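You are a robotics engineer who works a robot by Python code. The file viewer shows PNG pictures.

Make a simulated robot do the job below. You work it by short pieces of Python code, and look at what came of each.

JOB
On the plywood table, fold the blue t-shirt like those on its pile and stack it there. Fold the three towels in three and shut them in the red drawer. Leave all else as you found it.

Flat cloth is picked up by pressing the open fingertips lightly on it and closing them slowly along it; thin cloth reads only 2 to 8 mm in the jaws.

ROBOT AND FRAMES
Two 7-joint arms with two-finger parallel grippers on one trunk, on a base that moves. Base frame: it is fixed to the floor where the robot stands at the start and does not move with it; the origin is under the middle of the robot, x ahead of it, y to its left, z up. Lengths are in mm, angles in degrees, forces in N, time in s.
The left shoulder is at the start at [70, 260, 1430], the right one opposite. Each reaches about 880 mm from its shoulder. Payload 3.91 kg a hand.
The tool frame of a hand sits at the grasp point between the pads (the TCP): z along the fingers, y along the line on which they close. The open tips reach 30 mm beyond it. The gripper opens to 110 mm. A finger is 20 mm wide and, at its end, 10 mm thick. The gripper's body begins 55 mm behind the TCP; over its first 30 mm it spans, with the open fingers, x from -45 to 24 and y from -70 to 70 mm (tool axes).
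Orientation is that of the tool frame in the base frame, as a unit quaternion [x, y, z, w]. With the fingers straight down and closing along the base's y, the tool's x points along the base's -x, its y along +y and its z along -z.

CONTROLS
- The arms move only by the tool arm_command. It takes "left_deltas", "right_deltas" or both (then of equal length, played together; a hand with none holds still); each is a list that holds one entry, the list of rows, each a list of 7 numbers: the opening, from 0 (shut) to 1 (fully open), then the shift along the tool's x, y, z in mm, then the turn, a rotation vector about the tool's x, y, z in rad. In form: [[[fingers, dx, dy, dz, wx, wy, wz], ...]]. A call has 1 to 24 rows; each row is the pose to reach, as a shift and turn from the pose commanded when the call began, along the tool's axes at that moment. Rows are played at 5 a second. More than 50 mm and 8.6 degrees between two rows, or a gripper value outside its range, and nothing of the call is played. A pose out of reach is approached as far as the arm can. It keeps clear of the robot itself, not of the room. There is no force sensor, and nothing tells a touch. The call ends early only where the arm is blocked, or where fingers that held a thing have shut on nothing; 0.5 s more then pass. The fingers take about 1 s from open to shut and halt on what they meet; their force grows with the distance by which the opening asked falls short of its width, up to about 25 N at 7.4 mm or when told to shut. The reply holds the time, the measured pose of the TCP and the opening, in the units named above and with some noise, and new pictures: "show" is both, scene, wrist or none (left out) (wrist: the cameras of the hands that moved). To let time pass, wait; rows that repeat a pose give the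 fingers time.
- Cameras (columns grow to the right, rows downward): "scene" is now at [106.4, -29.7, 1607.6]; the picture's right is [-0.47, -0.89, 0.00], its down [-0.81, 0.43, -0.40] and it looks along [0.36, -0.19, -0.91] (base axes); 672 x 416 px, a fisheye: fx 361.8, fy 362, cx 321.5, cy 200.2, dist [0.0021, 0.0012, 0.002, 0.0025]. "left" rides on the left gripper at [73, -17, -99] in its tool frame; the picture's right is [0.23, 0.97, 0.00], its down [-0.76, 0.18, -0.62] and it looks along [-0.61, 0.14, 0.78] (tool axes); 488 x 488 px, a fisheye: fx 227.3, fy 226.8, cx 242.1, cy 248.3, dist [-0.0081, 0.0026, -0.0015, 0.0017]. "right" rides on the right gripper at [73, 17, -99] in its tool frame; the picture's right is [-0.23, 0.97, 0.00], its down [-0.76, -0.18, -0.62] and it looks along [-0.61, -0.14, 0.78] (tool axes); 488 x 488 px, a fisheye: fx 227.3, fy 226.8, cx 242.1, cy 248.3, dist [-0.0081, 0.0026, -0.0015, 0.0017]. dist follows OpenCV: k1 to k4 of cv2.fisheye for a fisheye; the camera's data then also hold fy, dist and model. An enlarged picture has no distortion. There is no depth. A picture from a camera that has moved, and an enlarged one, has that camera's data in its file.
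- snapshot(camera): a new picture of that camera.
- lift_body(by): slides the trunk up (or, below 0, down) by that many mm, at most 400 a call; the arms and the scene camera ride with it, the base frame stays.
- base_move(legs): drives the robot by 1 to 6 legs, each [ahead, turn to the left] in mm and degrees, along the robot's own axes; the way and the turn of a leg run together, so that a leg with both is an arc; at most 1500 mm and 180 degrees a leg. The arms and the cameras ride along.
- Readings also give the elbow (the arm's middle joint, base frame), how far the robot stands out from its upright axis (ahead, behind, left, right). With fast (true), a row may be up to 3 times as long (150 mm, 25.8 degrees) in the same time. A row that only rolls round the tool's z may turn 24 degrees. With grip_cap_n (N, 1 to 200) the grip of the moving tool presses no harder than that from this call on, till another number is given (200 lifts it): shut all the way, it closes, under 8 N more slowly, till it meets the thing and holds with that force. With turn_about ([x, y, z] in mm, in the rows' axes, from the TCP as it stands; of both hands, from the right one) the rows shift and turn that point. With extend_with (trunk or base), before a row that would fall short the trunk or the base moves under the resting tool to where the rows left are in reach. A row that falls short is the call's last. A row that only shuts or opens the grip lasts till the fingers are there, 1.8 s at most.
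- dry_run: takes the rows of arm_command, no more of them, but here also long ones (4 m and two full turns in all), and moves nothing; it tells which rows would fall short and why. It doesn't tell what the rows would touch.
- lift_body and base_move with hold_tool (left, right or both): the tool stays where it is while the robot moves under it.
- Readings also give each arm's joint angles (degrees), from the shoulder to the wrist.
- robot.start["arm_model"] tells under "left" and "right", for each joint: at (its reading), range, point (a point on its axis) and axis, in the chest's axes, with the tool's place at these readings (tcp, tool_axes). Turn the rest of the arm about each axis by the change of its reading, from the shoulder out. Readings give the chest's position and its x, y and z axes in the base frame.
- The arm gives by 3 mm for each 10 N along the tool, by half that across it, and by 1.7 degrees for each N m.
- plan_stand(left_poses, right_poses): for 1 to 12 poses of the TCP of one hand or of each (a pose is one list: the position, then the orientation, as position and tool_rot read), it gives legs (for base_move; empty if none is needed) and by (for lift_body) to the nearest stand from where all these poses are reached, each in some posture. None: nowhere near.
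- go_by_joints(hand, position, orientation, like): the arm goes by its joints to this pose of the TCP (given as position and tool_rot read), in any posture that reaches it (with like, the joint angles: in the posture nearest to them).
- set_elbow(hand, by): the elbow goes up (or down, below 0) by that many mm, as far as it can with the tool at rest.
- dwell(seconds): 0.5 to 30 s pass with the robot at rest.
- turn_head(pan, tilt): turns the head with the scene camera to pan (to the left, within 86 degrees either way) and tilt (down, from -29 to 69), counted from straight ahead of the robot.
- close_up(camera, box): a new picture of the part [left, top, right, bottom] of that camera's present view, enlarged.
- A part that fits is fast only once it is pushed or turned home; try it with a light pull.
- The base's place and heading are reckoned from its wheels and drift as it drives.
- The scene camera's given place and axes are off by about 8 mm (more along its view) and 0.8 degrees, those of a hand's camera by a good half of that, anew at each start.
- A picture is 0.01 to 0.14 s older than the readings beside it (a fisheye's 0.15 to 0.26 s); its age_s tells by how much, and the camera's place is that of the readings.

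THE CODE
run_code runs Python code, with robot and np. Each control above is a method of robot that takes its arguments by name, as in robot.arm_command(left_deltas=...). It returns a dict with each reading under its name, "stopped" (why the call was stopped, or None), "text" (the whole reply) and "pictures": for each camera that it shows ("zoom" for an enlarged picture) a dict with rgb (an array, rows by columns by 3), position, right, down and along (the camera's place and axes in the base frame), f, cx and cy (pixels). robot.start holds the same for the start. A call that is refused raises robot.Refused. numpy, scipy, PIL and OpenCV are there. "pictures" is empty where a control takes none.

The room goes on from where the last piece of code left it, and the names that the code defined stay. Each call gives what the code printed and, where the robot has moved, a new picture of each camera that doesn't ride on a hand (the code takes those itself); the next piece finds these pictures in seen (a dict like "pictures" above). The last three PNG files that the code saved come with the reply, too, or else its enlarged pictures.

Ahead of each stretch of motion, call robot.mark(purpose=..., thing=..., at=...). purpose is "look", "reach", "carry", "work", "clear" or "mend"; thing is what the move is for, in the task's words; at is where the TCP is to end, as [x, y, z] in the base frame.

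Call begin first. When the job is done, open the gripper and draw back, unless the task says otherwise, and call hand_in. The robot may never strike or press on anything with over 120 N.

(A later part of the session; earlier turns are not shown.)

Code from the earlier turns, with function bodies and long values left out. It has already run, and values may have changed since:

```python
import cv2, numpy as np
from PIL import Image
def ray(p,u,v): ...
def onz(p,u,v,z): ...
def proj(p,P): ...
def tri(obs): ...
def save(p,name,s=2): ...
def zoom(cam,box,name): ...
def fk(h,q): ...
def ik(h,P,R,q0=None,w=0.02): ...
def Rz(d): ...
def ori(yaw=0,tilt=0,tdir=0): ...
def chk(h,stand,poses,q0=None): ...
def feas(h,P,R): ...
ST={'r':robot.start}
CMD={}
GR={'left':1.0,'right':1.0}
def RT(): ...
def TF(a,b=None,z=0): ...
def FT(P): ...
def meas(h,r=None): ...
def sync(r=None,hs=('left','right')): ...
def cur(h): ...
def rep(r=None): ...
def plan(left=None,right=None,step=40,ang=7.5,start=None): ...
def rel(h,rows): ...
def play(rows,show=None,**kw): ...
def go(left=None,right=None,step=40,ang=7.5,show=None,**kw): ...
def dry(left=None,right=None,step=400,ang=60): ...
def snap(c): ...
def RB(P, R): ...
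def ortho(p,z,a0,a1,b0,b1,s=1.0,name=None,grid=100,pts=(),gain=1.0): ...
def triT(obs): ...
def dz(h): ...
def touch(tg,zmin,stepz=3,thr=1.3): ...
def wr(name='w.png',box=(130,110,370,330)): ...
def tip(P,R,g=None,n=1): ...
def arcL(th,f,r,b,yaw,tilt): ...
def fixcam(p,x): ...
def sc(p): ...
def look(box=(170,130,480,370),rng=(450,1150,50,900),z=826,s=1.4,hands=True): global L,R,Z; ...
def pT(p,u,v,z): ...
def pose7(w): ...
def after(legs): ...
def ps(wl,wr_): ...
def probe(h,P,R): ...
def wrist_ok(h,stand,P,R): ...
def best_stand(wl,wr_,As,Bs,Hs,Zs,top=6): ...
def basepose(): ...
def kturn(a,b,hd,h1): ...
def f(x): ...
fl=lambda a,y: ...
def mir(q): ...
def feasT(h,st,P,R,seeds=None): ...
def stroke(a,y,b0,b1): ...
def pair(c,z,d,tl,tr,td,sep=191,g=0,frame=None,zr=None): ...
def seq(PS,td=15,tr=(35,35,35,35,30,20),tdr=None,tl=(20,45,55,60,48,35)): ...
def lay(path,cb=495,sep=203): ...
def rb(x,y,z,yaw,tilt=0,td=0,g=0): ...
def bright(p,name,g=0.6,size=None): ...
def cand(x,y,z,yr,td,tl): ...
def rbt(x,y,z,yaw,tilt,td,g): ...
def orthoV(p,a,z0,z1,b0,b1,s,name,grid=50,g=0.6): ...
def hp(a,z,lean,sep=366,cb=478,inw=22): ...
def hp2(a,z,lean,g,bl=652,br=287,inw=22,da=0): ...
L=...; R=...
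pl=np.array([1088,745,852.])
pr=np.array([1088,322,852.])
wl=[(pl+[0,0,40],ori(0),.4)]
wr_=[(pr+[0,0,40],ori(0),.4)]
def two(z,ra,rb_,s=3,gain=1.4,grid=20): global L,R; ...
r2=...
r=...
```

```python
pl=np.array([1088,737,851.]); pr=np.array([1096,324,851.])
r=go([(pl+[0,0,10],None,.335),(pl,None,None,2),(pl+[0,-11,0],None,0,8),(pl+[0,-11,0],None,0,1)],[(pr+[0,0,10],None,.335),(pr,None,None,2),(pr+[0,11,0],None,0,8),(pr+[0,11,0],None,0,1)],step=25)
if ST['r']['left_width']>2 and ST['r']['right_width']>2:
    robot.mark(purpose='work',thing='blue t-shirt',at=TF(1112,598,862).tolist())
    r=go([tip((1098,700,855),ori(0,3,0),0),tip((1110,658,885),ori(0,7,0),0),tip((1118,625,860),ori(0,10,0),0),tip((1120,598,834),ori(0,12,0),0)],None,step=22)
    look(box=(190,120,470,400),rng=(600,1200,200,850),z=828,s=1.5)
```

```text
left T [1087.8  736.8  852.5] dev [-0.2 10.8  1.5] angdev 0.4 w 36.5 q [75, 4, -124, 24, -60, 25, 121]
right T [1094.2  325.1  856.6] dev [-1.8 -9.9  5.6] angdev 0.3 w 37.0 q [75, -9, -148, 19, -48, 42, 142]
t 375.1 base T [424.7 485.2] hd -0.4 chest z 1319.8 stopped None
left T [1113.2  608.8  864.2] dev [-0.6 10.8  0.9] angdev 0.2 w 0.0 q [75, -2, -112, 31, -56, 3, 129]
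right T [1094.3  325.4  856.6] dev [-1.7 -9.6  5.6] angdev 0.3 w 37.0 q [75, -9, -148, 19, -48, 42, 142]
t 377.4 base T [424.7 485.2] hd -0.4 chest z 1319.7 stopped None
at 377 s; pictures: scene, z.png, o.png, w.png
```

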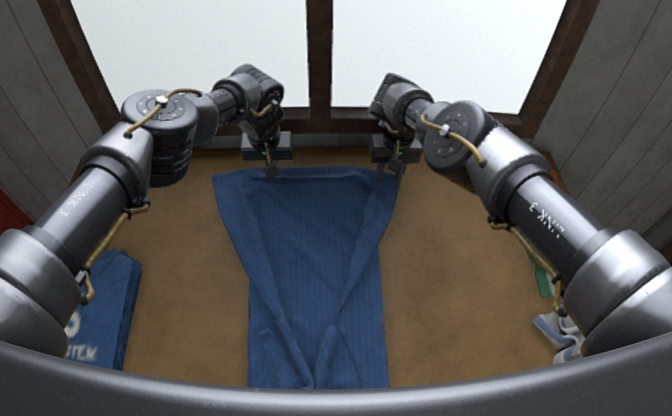

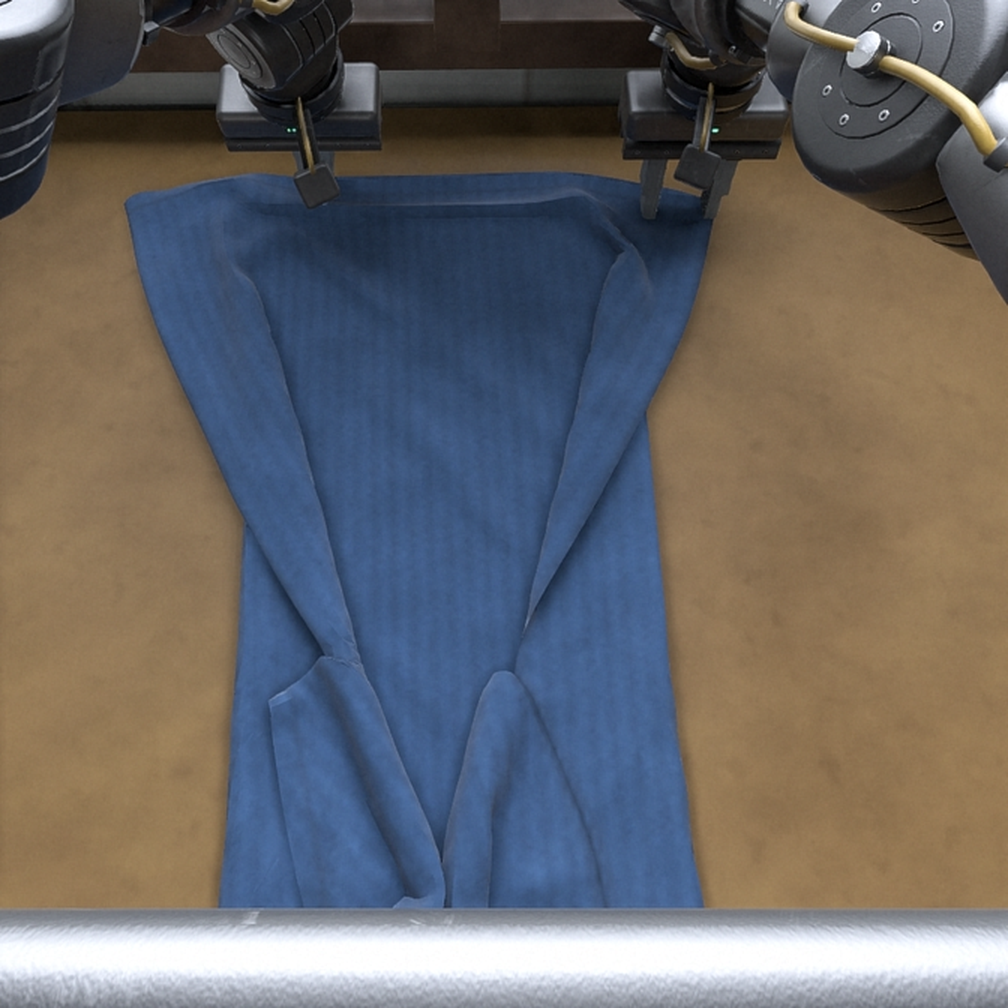

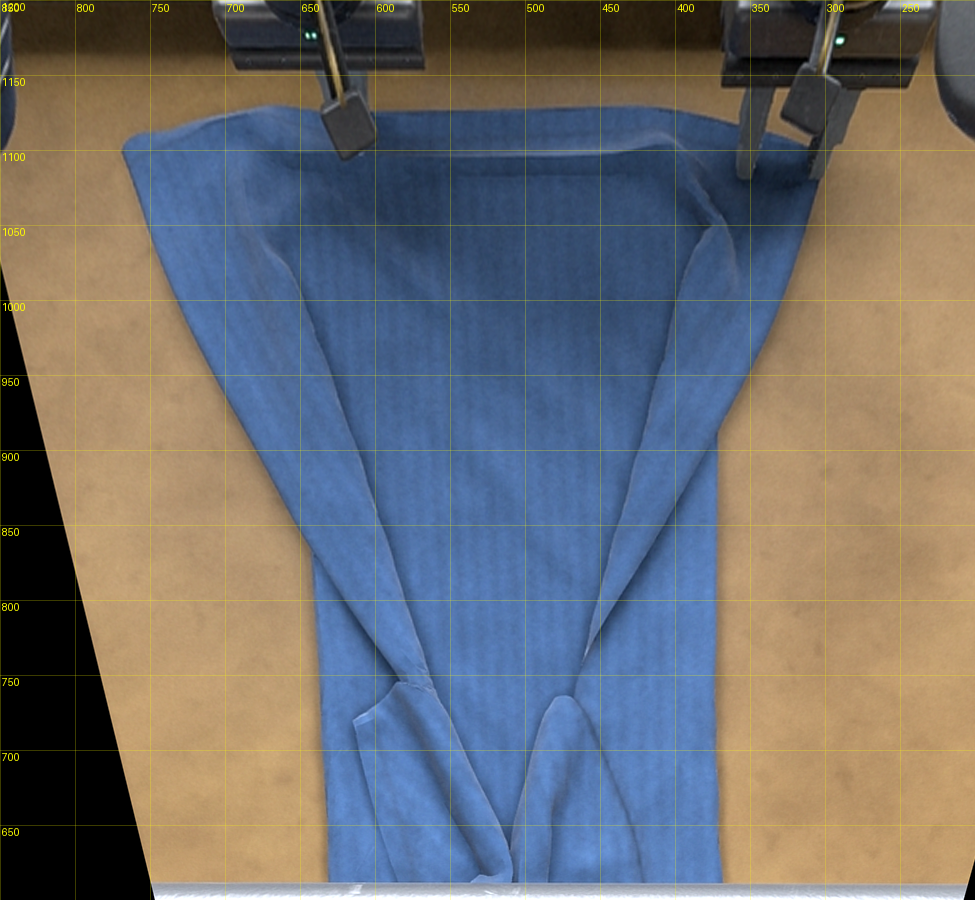

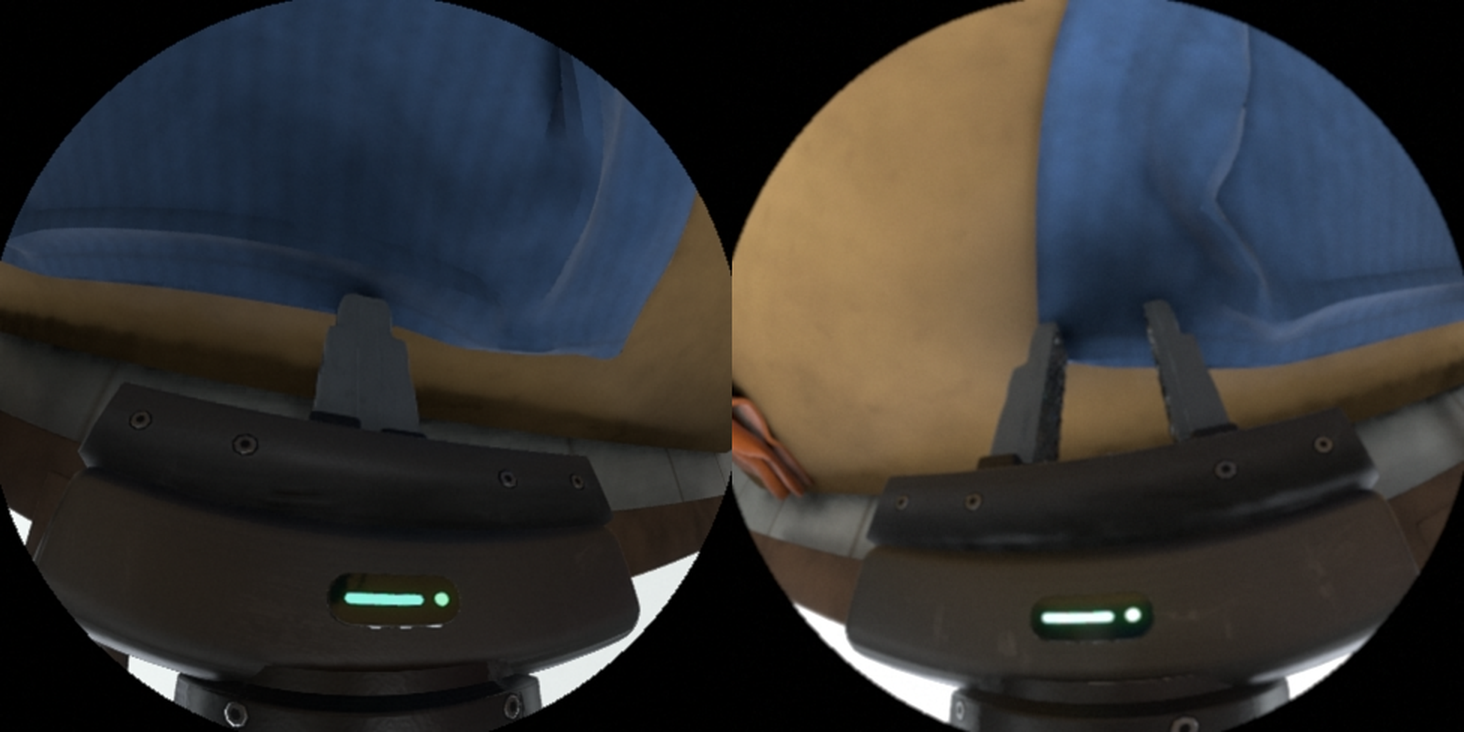

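```python
print(ST['r']['text'][-300:])
def play(rows,show=None,**kw):
    n=len(next(iter(rows.values()))); nc=int(np.ceil(n/24)); sz=int(np.ceil(n/nc)); ST['ok']=True
    for c in range(0,n,sz):
        a={h+'_deltas':rel(h,rows[h][c:c+sz]) for h in rows}
        d=robot.dry_run(**a)['text'] if not kw.get('fast') and not kw.get('extend_with') else 'every row'
        if 'every row' not in d:
            print('!!! DRY',d); ST['ok']=False; rep(); return ST['r']
        if show and c+sz>=n: a['show']=show
        r=robot.arm_command(**a,**kw); ST['r']=r
        bad=r['stopped'] is not None or 'short' in r['text']
        for h in rows:
            P,R,g=rows[h][c:c+sz][-1]; CMD[h]=(P,R); GR[h]=g
            if np.linalg.norm(meas(h)[0]-P)>8: bad=True
        if bad:
            print('!!! STOP',r['text'][-400:]); rep(); sync(hs=list(rows)); ST['ok']=False; return r
    rep(); return r
def held(*hs,lo=1.5,hi=20): return ST['ok'] and all(lo<ST['r'][h+'_width']<hi for h in hs)
sync(); GR['right']=.335
robot.mark(purpose='mend',thing='blue t-shirt',at=TF(1088,737,851).tolist())
r=go([((1095,640,945),ori(0,6,0),.2),((1088,737,940),ori(0),.335)],[((1092,325,935),None,None),((1096,324,940),None,None)],step=40)
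if ST['ok']:
    r=robot.lift_body(by=-70); sync(r); rep()
    r=go([(pl+[0,0,8],ori(0),.335),(pl,None,None,2),(pl+[0,-11,0],None,0,8),(pl+[0,-11,0],None,0,1)],[(pr+[0,0,8],ori(0),.335),(pr,None,None,2),(pr+[0,11,0],None,0,8),(pr+[0,11,0],None,0,1)],step=25)
    if held('left','right'):
        robot.mark(purpose='work',thing='blue t-shirt',at=TF(1112,598,862).tolist())
        r=go([tip((1098,700,855),ori(0,3,0),0),tip((1110,658,885),ori(0,7,0),0),tip((1118,625,860),ori(0,10,0),0),tip((1120,598,834),ori(0,12,0),0)],None,step=22)
look(box=(190,120,470,400),rng=(600,1200,200,850),z=828,s=1.5)
```

```text
[330.0, -200.0]
trunk travel left (down, up): [-830.0, 110.0]
robot x, y, heading: [557.3, 324.4, -19.0]
stands out: [720.0, 280.0, 320.0, 320.0]
chest position: [558.9, 323.2, 1319.7]
chest axes: [[0.9463, -0.3232, -0.0002], [0.3232, 0.9463, -0.0001], [0.0002, 0.0, 1.0]]
head pan, tilt: [0.0, 55.0]
left T [1088.2  737.9  940. ] dev [0.2 0.9 0. ] angdev 0.1 w 36.5 q [84, 14, -110, 43, -71, 12, 122]
right T [1095.6  324.3  940.3] dev [-0.4  0.3  0.3] angdev 0.4 w 37.0 q [86, -1, -125, 35, -65, 26, 133]
t 379.1 base T [424.7 485.2] hd -0.4 chest z 1320.1 stopped None
left T [1088.3  737.1  870.7] dev [0. 0. 0.] angdev 0.0 w 36.5 q [85, 13, -113, 44, -70, 14, 124]
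right T [1095.5  323.5  871.3] dev [0. 0. 0.] angdev 0.0 w 37.0 q [86, -1, -127, 36, -63, 27, 135]
t 380.5 base T [424.7 485.2] hd -0.4 chest z 1250.9 stopped None
left T [1087.1  726.8  852.5] dev [-0.9  0.8  1.5] angdev 0.3 w 3.1 q [83, 12, -113, 41, -68, 13, 124]
right T [1095.9  334.2  853.3] dev [-0.1 -0.8  2.3] angdev 0.4 w 5.3 q [84, -4, -129, 30, -62, 28, 134]
t 383.1 base T [424.7 485.2] hd -0.4 chest z 1250.9 stopped None
left T [1113.6  598.1  863. ] dev [-0.2  0.1 -0.3] angdev 0.1 w 3.1 q [82, 1, -107, 42, -64, -1, 134]
right T [1096.1  334.5  853.3] dev [ 0.1 -0.5  2.3] angdev 0.4 w 5.5 q [84, -4, -129, 30, -62, 28, 134]
t 385.9 base T [424.7 485.2] hd -0.4 chest z 1250.8 stopped None
at 386 s; pictures: scene, z.png, o.png, w.png
```

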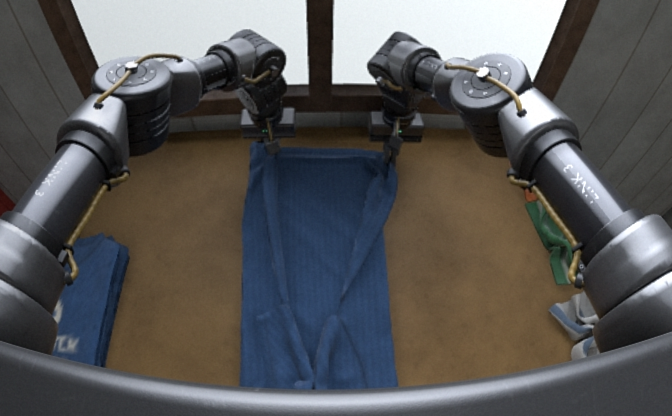

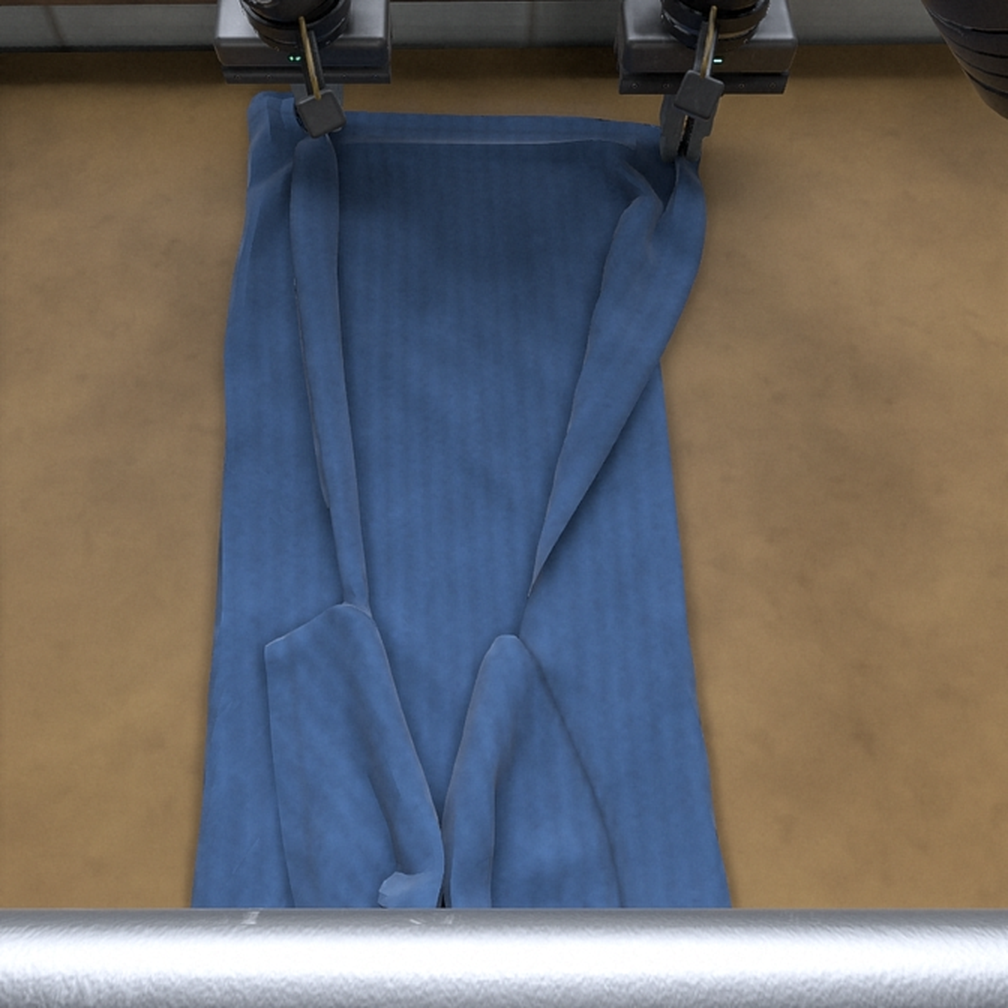

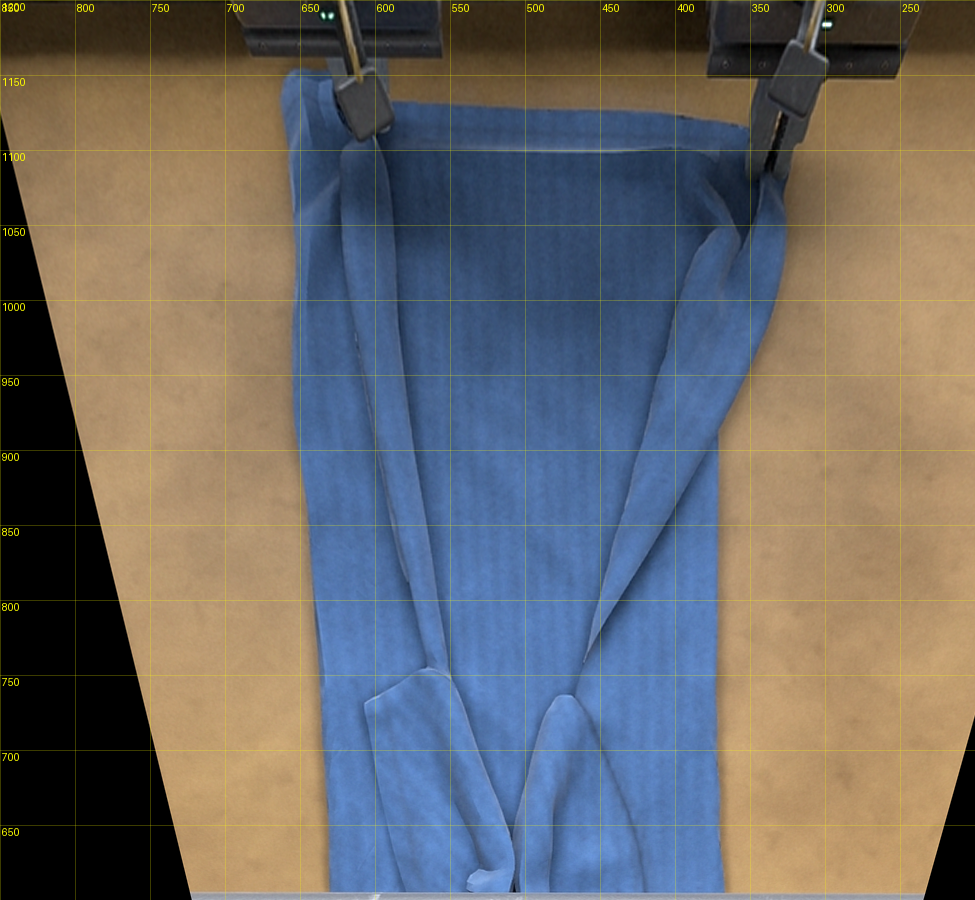

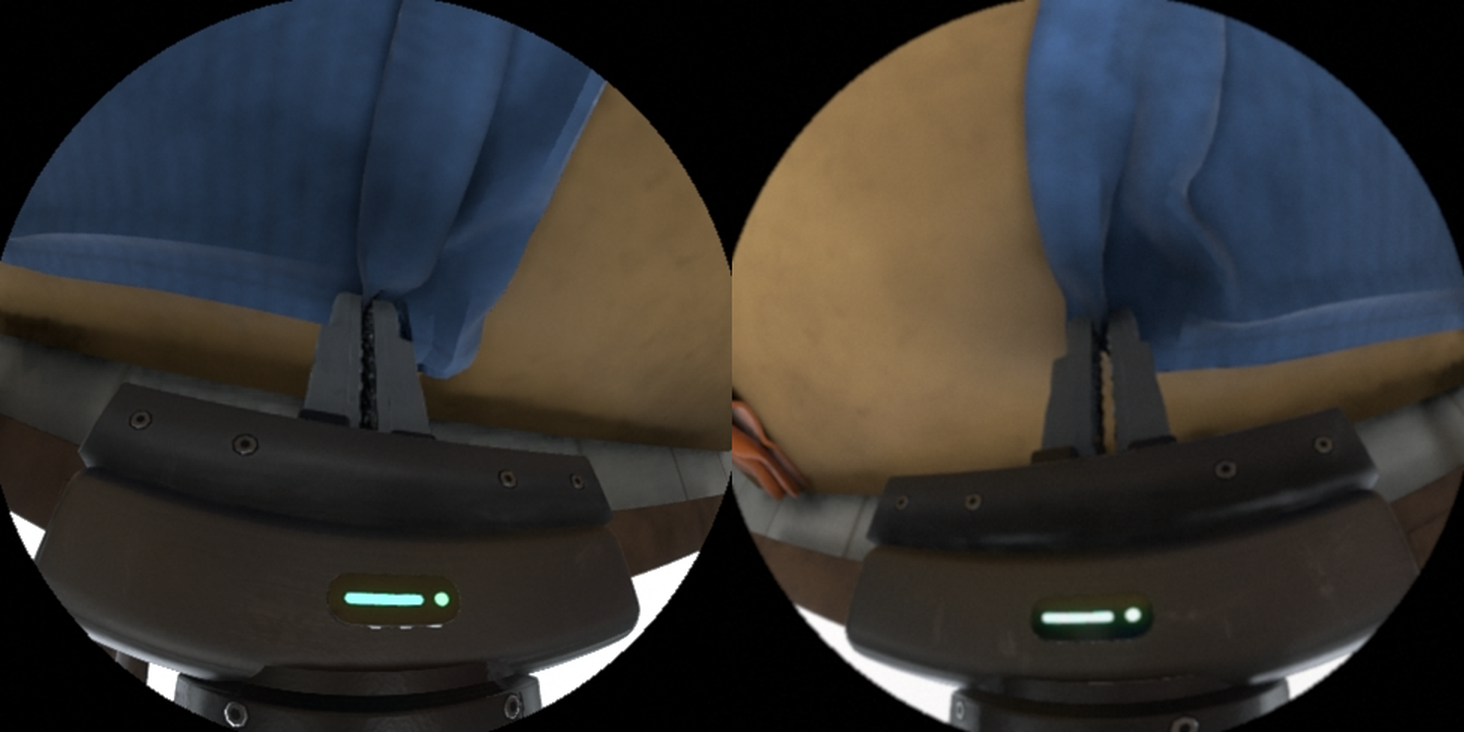

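```python
R12=ori(0,12,0)
r=go([tip((1121,596,832),R12,0),tip((1120,582,833),R12,.22,3),tip((1118,540,838),R12,.22,3),tip((1105,560,890),R12,.3)],None,step=25)
wl=[tip((1095,620,915),ori(-10,12,0),.33),tip((1085,690,925),ori(-25,10,0),.33),tip((1080,730,925),ori(-40,10,0),.33),tip((1080,740,925),ori(-45,10,0),.33)]
wr_=[tip((1104,360,855),ori(0,3,0),0),tip((1114,395,885),ori(0,7,0),0),tip((1122,430,860),ori(0,10,0),0),tip((1124,458,834),ori(0,12,0),0)]
robot.mark(purpose='work',thing='blue t-shirt',at=TF(wr_[-1][0]).tolist())
if ST['ok']: r=go(wl,wr_,step=25)
look(box=(190,120,470,400),rng=(600,1200,200,850),z=828,s=1.5)
```

```text
left T [1098.3  560.8  918.6] dev [-0.5  0.8 -0.7] angdev 0.4 w 32.9 q [88, 1, -105, 52, -69, -2, 142]
right T [1096.1  334.5  853.3] dev [ 0.1 -0.5  2.3] angdev 0.4 w 5.5 q [84, -4, -129, 30, -62, 28, 134]
t 388.4 base T [424.7 485.2] hd -0.4 chest z 1250.0 stopped None
left T [1074.9  740.7  953.2] dev [ 0.1  0.7 -1.3] angdev 0.3 w 36.0 q [97, 26, -114, 75, -65, 4, 96]
right T [1117.4  457.7  862.7] dev [-0.4 -0.3 -0.6] angdev 0.3 w 3.6 q [81, -20, -137, 18, -56, 27, 145]
t 391.6 base T [424.7 485.2] hd -0.4 chest z 1249.8 stopped None
at 392 s; pictures: scene, z.png, o.png, w.png
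```

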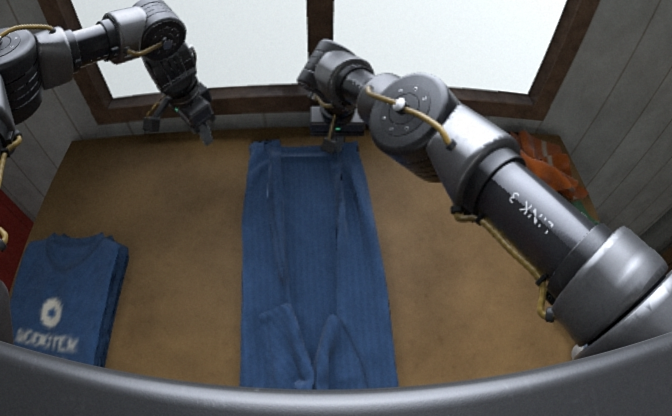

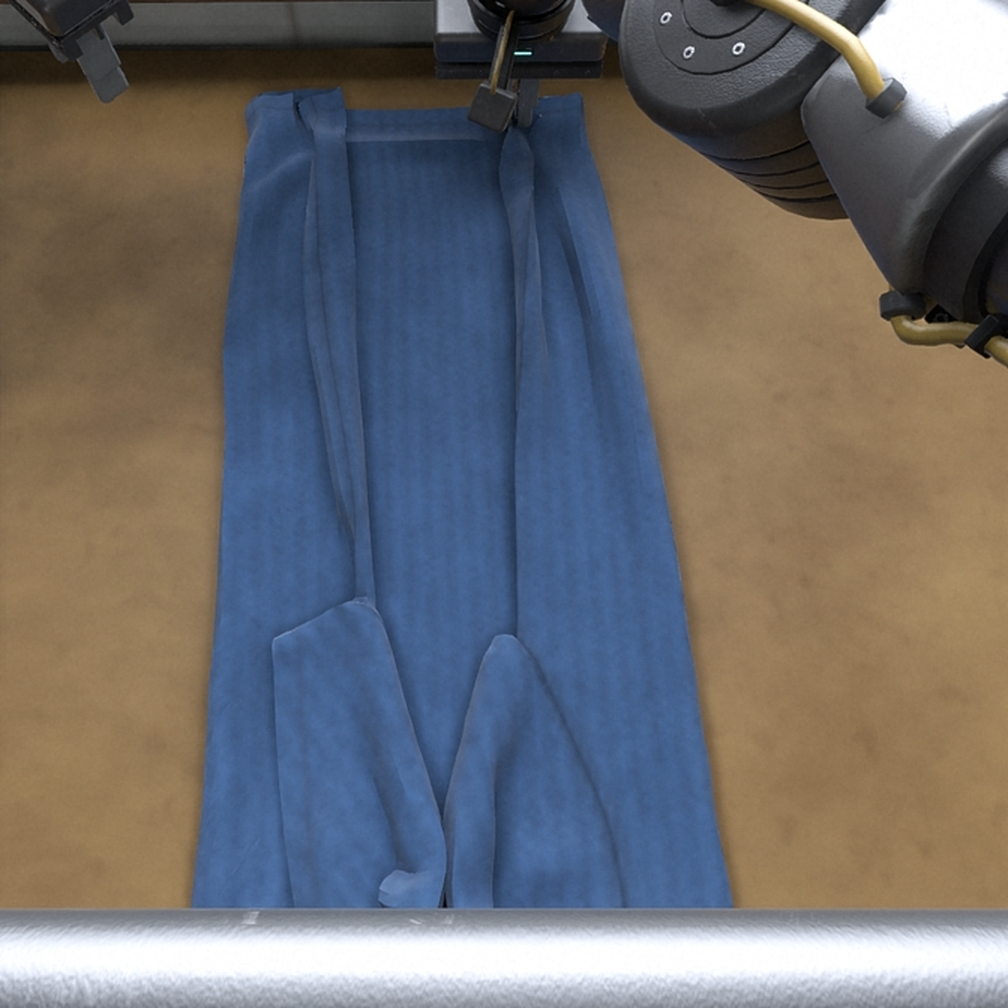

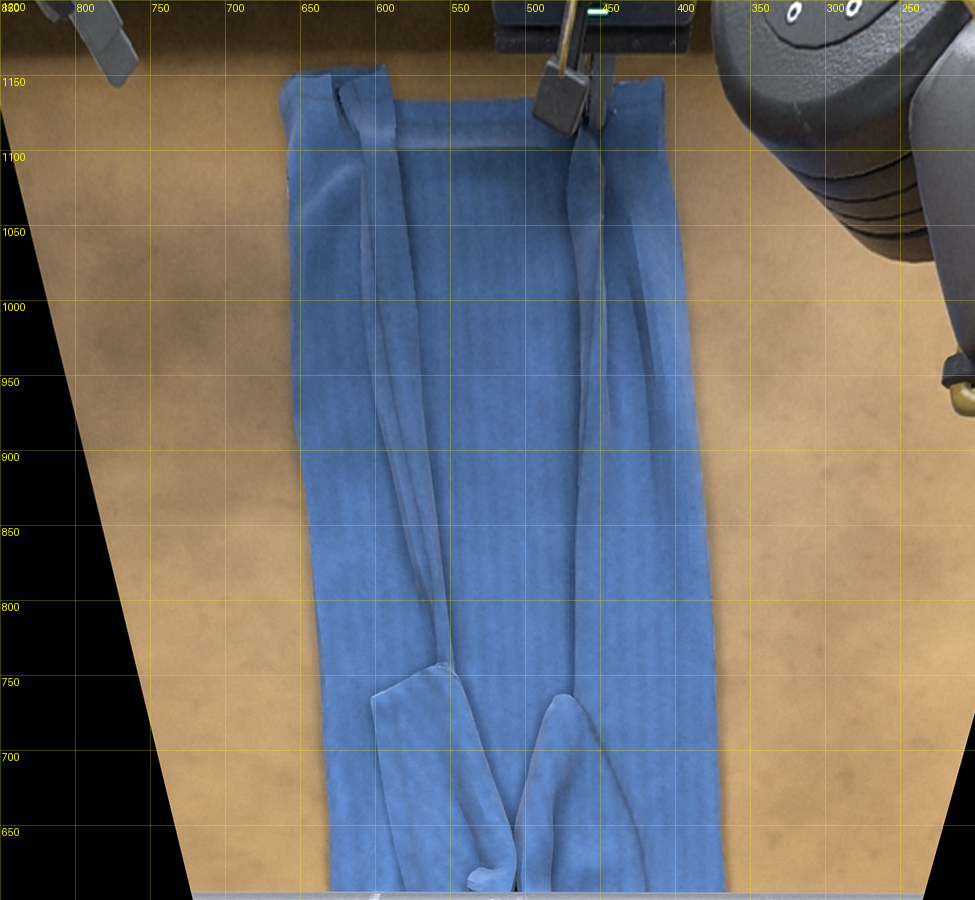

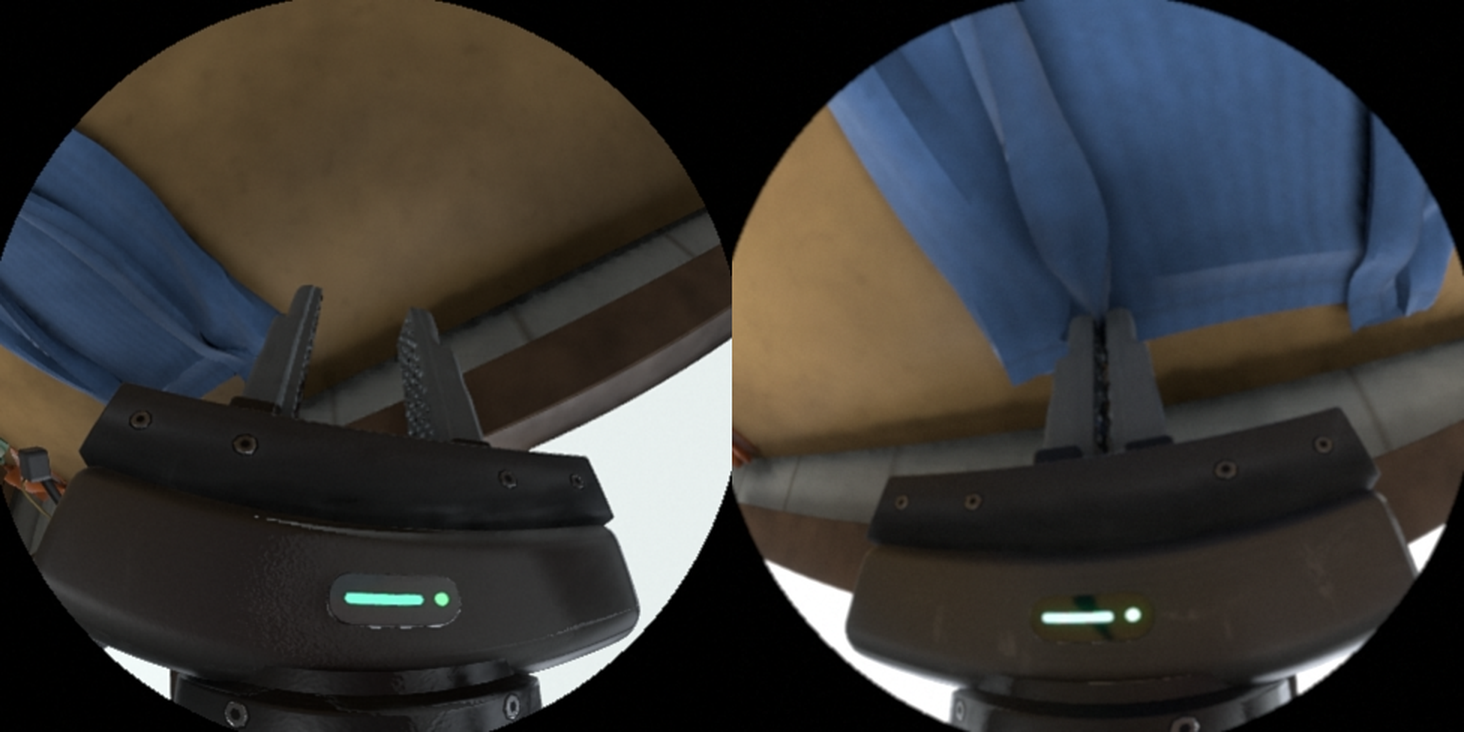

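```python
r=go(None,[tip((1124,458,832),R12,0),tip((1123,474,833),R12,.22,3),tip((1120,515,838),R12,.22,3),tip((1100,495,890),R12,.3)],step=25)
robot.mark(purpose='work',thing='blue t-shirt',at=TF(675,600,858).tolist())
wl=[((900,680,940),ori(-70),.4),((725,600,885),ori(-90),.45)]
wr_=[((920,440,940),ori(45),.4),((725,408,885),ori(90),.45)]
if ST['ok']: r=go(wl,wr_,step=40,ang=8)
if ST['ok']:
    d=dry([((675,600,856),None,None)],[((675,408,854),None,None)])
    if 'every row' in d['text']:
        touch({'left':(725,600,861),'right':(725,408,858)},zmin=850,stepz=2,thr=1.0)
        rep()
```

```text
!!! DRY right hand would fall short: row 5, 6, 7 (row 5: joint 2, 3 at its end (1 is at the shoulder); short by 7.0 mm and 0.0 degrees; another posture of the arm reaches the last pose; with extend_with the robot looks for a place from which the rows are in reach)
left T [1074.9  740.7  953.2] dev [ 0.1  0.7 -1.3] angdev 0.3 w 36.0 q [97, 26, -114, 75, -65, 4, 96]
right T [1117.4  457.7  862.7] dev [-0.4 -0.3 -0.6] angdev 0.3 w 3.6 q [81, -20, -137, 18, -56, 27, 145]
t 391.6 base T [424.7 485.2] hd -0.4 chest z 1249.8 stopped None
at 392 s; pictures: scene
```

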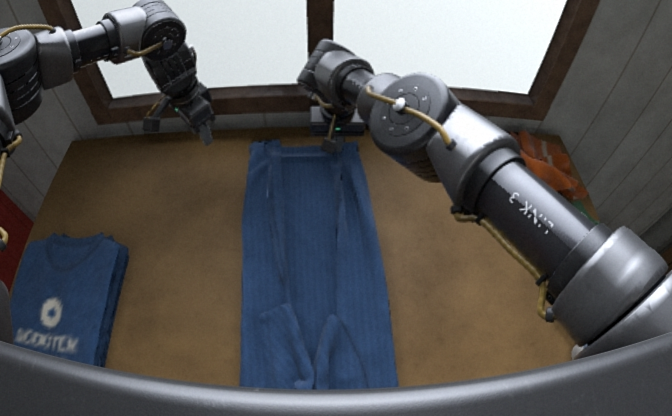

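```python
Ra=ori(0,17,15); Rb=ori(0,23,30)
r=go(None,[tip((1124,458,832),R12,0),tip((1123,474,833),Ra,.22,3),tip((1118,512,838),Rb,.22,3),tip((1100,495,890),Rb,.3)],step=25)
robot.mark(purpose='work',thing='blue t-shirt',at=TF(675,600,858).tolist())
wl=[((900,680,940),ori(-70),.4),((725,600,885),ori(-90),.45)]
wr_=[((920,440,940),ori(45),.4),((725,408,885),ori(90),.45)]
if ST['ok']: r=go(wl,wr_,step=40,ang=8)
if ST['ok']:
    d=dry([((675,600,856),None,None)],[((675,408,854),None,None)])
    if 'every row' in d['text']:
        touch({'left':(725,600,861),'right':(725,408,858)},zmin=850,stepz=2,thr=1.0)
        rep()
```

```text
left T [1075.4  741.   952.9] dev [ 0.6  1.  -1.6] angdev 0.3 w 36.0 q [97, 26, -114, 75, -65, 4, 96]
right T [1089.7  488.6  916.9] dev [-0.2 -0.6 -0.7] angdev 0.4 w 33.6 q [88, 0, -108, 63, -54, -7, 154]
t 394.3 base T [424.7 485.2] hd -0.4 chest z 1250.4 stopped None
left T [725.2 602.1 884.2] dev [ 0.2  2.1 -0.8] angdev 0.2 w 49.0 q [89, 7, -118, 137, -71, -20, 126]
right T [725.5 408.  884.4] dev [ 0.5  0.  -0.6] angdev 0.2 w 50.2 q [91, 0, -118, 132, -67, -18, 128]
t 397.6 base T [424.7 485.2] hd -0.4 chest z 1250.8 stopped None
every row is in reach
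left 861.0 lag -0.6 None
right 858.0 lag -0.9 None
left 859.0 lag -1.0 None
right 856.0 lag -0.3 None
left 857.0 lag -0.6 None
right 854.0 lag 0.9 None
left 855.0 lag 0.6 None
right 852.0 lag 2.5 None
left 853.0 lag 1.9 None
left T [724.5 601.4 854.9] dev [-0.5  1.4  1.9] angdev 0.2 w 48.7 q [84, 8, -119, 133, -71, -24, 122]
right T [724.8 407.6 854.6] dev [-0.2 -0.4  2.6] angdev 0.3 w 49.0 q [87, 0, -121, 128, -67, -22, 125]
t 401.0 base T [424.7 485.2] hd -0.4 chest z 1251.0 stopped None
at 401 s; pictures: scene
```

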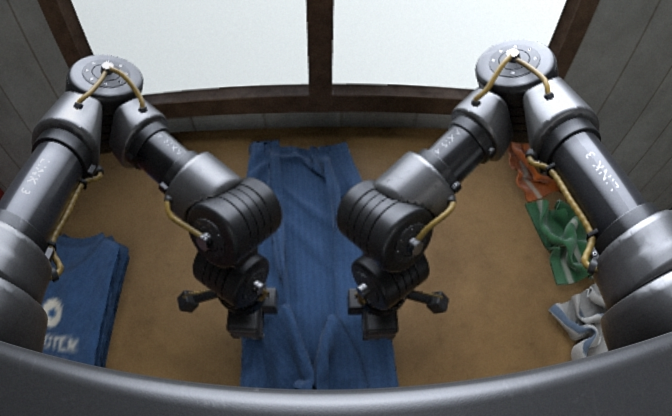

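```python
r=go([((718,600,854),None,None),((672,600,854),None,None,4),((674,600,885),None,None)],[((719,408,853.5),None,None),((677,408,853.5),None,None,4),((679,408,885),None,None)],step=15)
robot.mark(purpose='reach',thing='blue t-shirt',at=TF(1075,635,890).tolist())
if ST['ok']: r=go([((860,630,925),None,.36),((1060,640,905),None,.36)],[((860,420,925),None,.36),((1060,425,905),None,.36)],step=42)
look(box=(190,120,470,400),rng=(600,1200,200,850),z=828,s=1.5,hands=False)
Image.open('o.png').save('o1.png')
two(830,(980,1160,560,720),(980,1160,350,510))
```

```text
left T [673.9 600.9 883.9] dev [-0.1  0.9 -1.1] angdev 0.4 w 49.0 q [97, -8, -132, 144, -55, -29, 140]
right T [679.  407.9 884.2] dev [-0.  -0.1 -0.8] angdev 0.3 w 49.2 q [89, -7, -119, 139, -70, -22, 142]
t 403.9 base T [424.7 485.2] hd -0.4 chest z 1249.9 stopped None
left T [1060.   641.1  903.2] dev [-0.   1.1 -1.8] angdev 0.2 w 38.9 q [96, 7, -128, 63, -58, 21, 61]
right T [1060.5  425.3  903.9] dev [ 0.5  0.3 -1.1] angdev 0.1 w 41.3 q [93, -8, -126, 49, -62, 25, 62]
t 407.0 base T [424.7 485.2] hd -0.4 chest z 1250.1 stopped None
at 407 s; pictures: scene, z.png, o1.png, o.png
```

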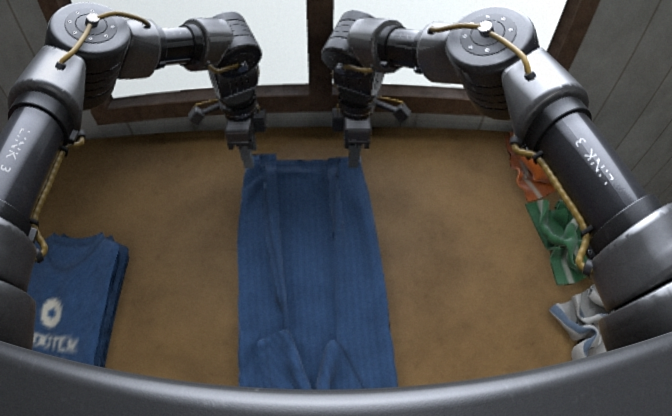

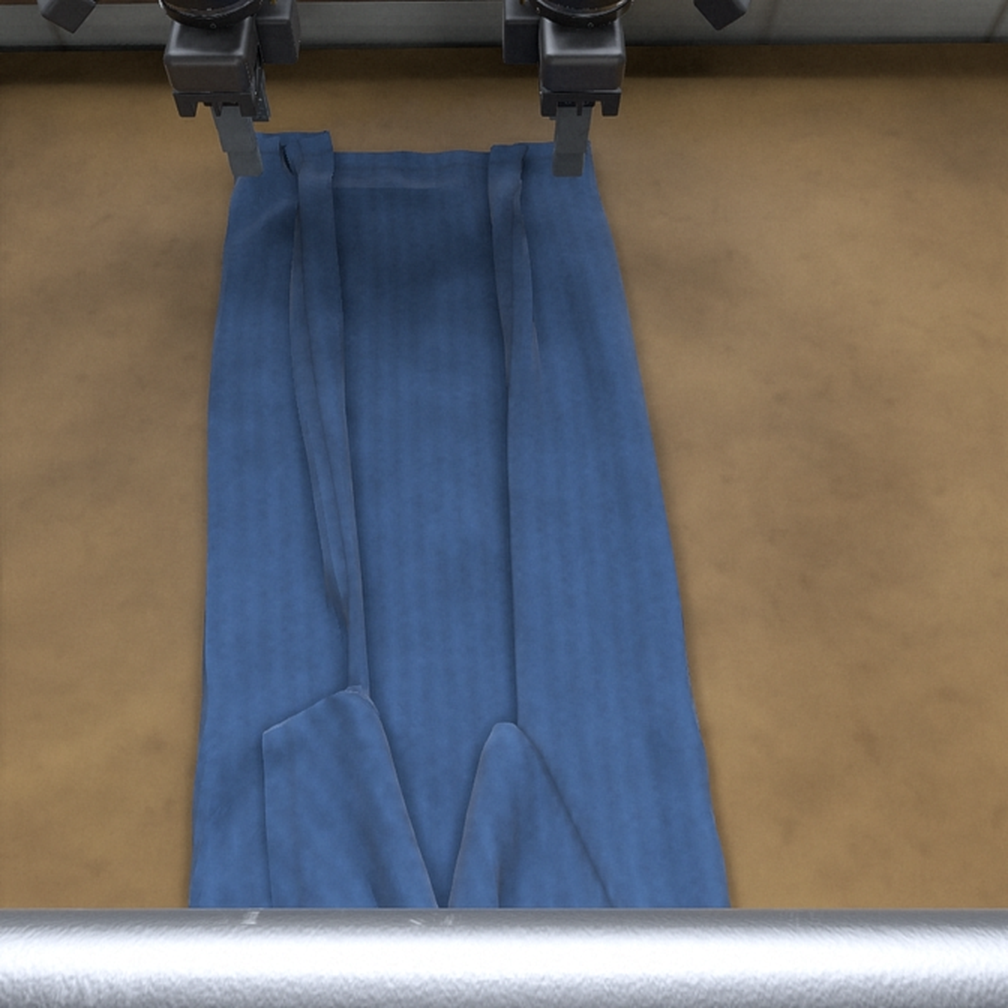

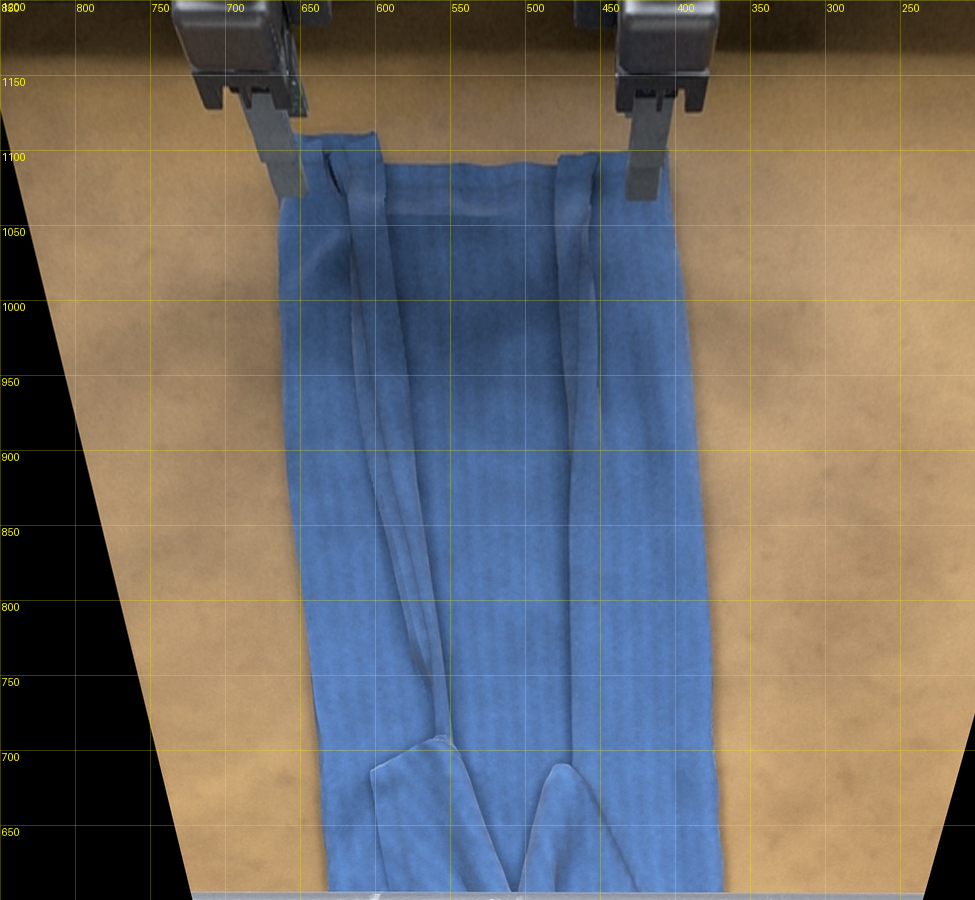

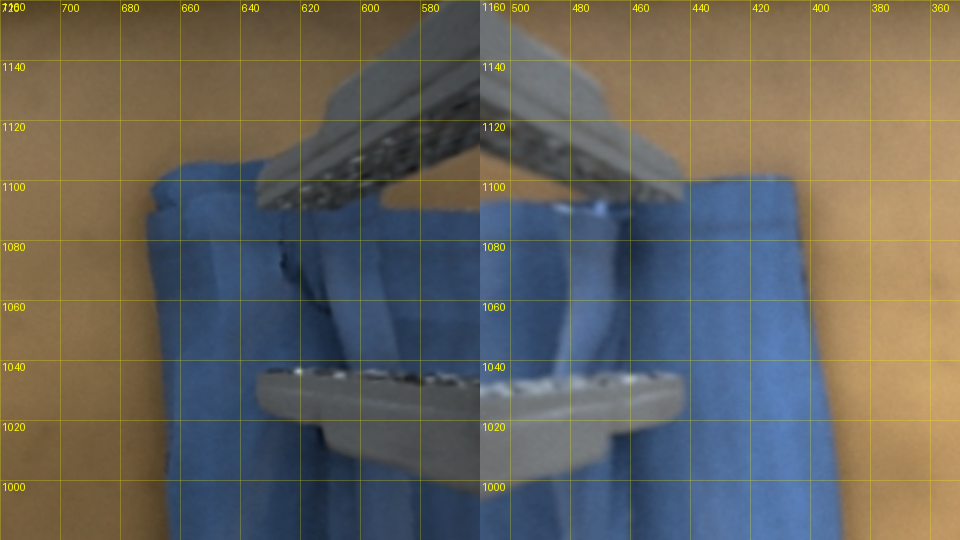

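```python
pl=np.array([1076,648,853.]); pr=np.array([1077,422,853.])
r=go([(pl+[0,0,12],None,.37),(pl,None,None,2),(pl+[-13,0,0],None,0,8),(pl+[-13,0,0],None,0,1)],[(pr+[0,0,12],None,.37),(pr,None,None,2),(pr+[-13,0,0],None,0,8),(pr+[-13,0,0],None,0,1)],step=25)
if held('left','right'):
    robot.mark(purpose='work',thing='blue t-shirt',at=TF(506,611,872).tolist())
    r=go([((1030,645,905),None,0),((920,638,1010),None,0),((800,630,1105),None,0)],[((1030,420,905),None,0),((920,413,1010),None,0),((800,405,1105),None,0)],step=30)
    if held('left','right'):
        r=robot.base_move(legs=[[-340,0]],hold_tool='both'); print(r['stopped']); sync(r); rep()
look(box=(190,90,470,370),rng=(400,1000,200,850),z=828,s=1.5)
```

```text
left T [1063.6  648.1  854.2] dev [0.6 0.1 1.2] angdev 0.4 w 5.5 q [88, 7, -123, 55, -60, 16, 54]
right T [1065.9  422.6  855.3] dev [1.9 0.6 2.3] angdev 0.3 w 7.7 q [86, -10, -131, 39, -59, 27, 58]
t 409.8 base T [424.8 485.2] hd -0.4 chest z 1249.7 stopped None
left T [ 798.9  631.9 1104.1] dev [-1.1  1.9 -0.9] angdev 0.1 w 4.8 q [123, 23, -104, 136, -67, 20, 113]
right T [ 798.7  405.  1104.6] dev [-1.3  0.  -0.4] angdev 0.2 w 7.4 q [120, 12, -100, 129, -69, 21, 118]
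t 414.2 base T [424.7 485.2] hd -0.4 chest z 1249.7 stopped None
None
left T [ 795.   628.3 1104. ] dev [0. 0. 0.] angdev 0.0 w 4.8 q [115, 5, -125, 63, -72, 37, 56]
right T [ 794.6  402.3 1103.9] dev [0. 0. 0.] angdev 0.0 w 7.4 q [114, -5, -126, 55, -72, 41, 58]
t 420.4 base T [156.4 487.4] hd -0.3 chest z 1249.6 stopped None
at 421 s; pictures: scene, z.png, o.png, w.png
```

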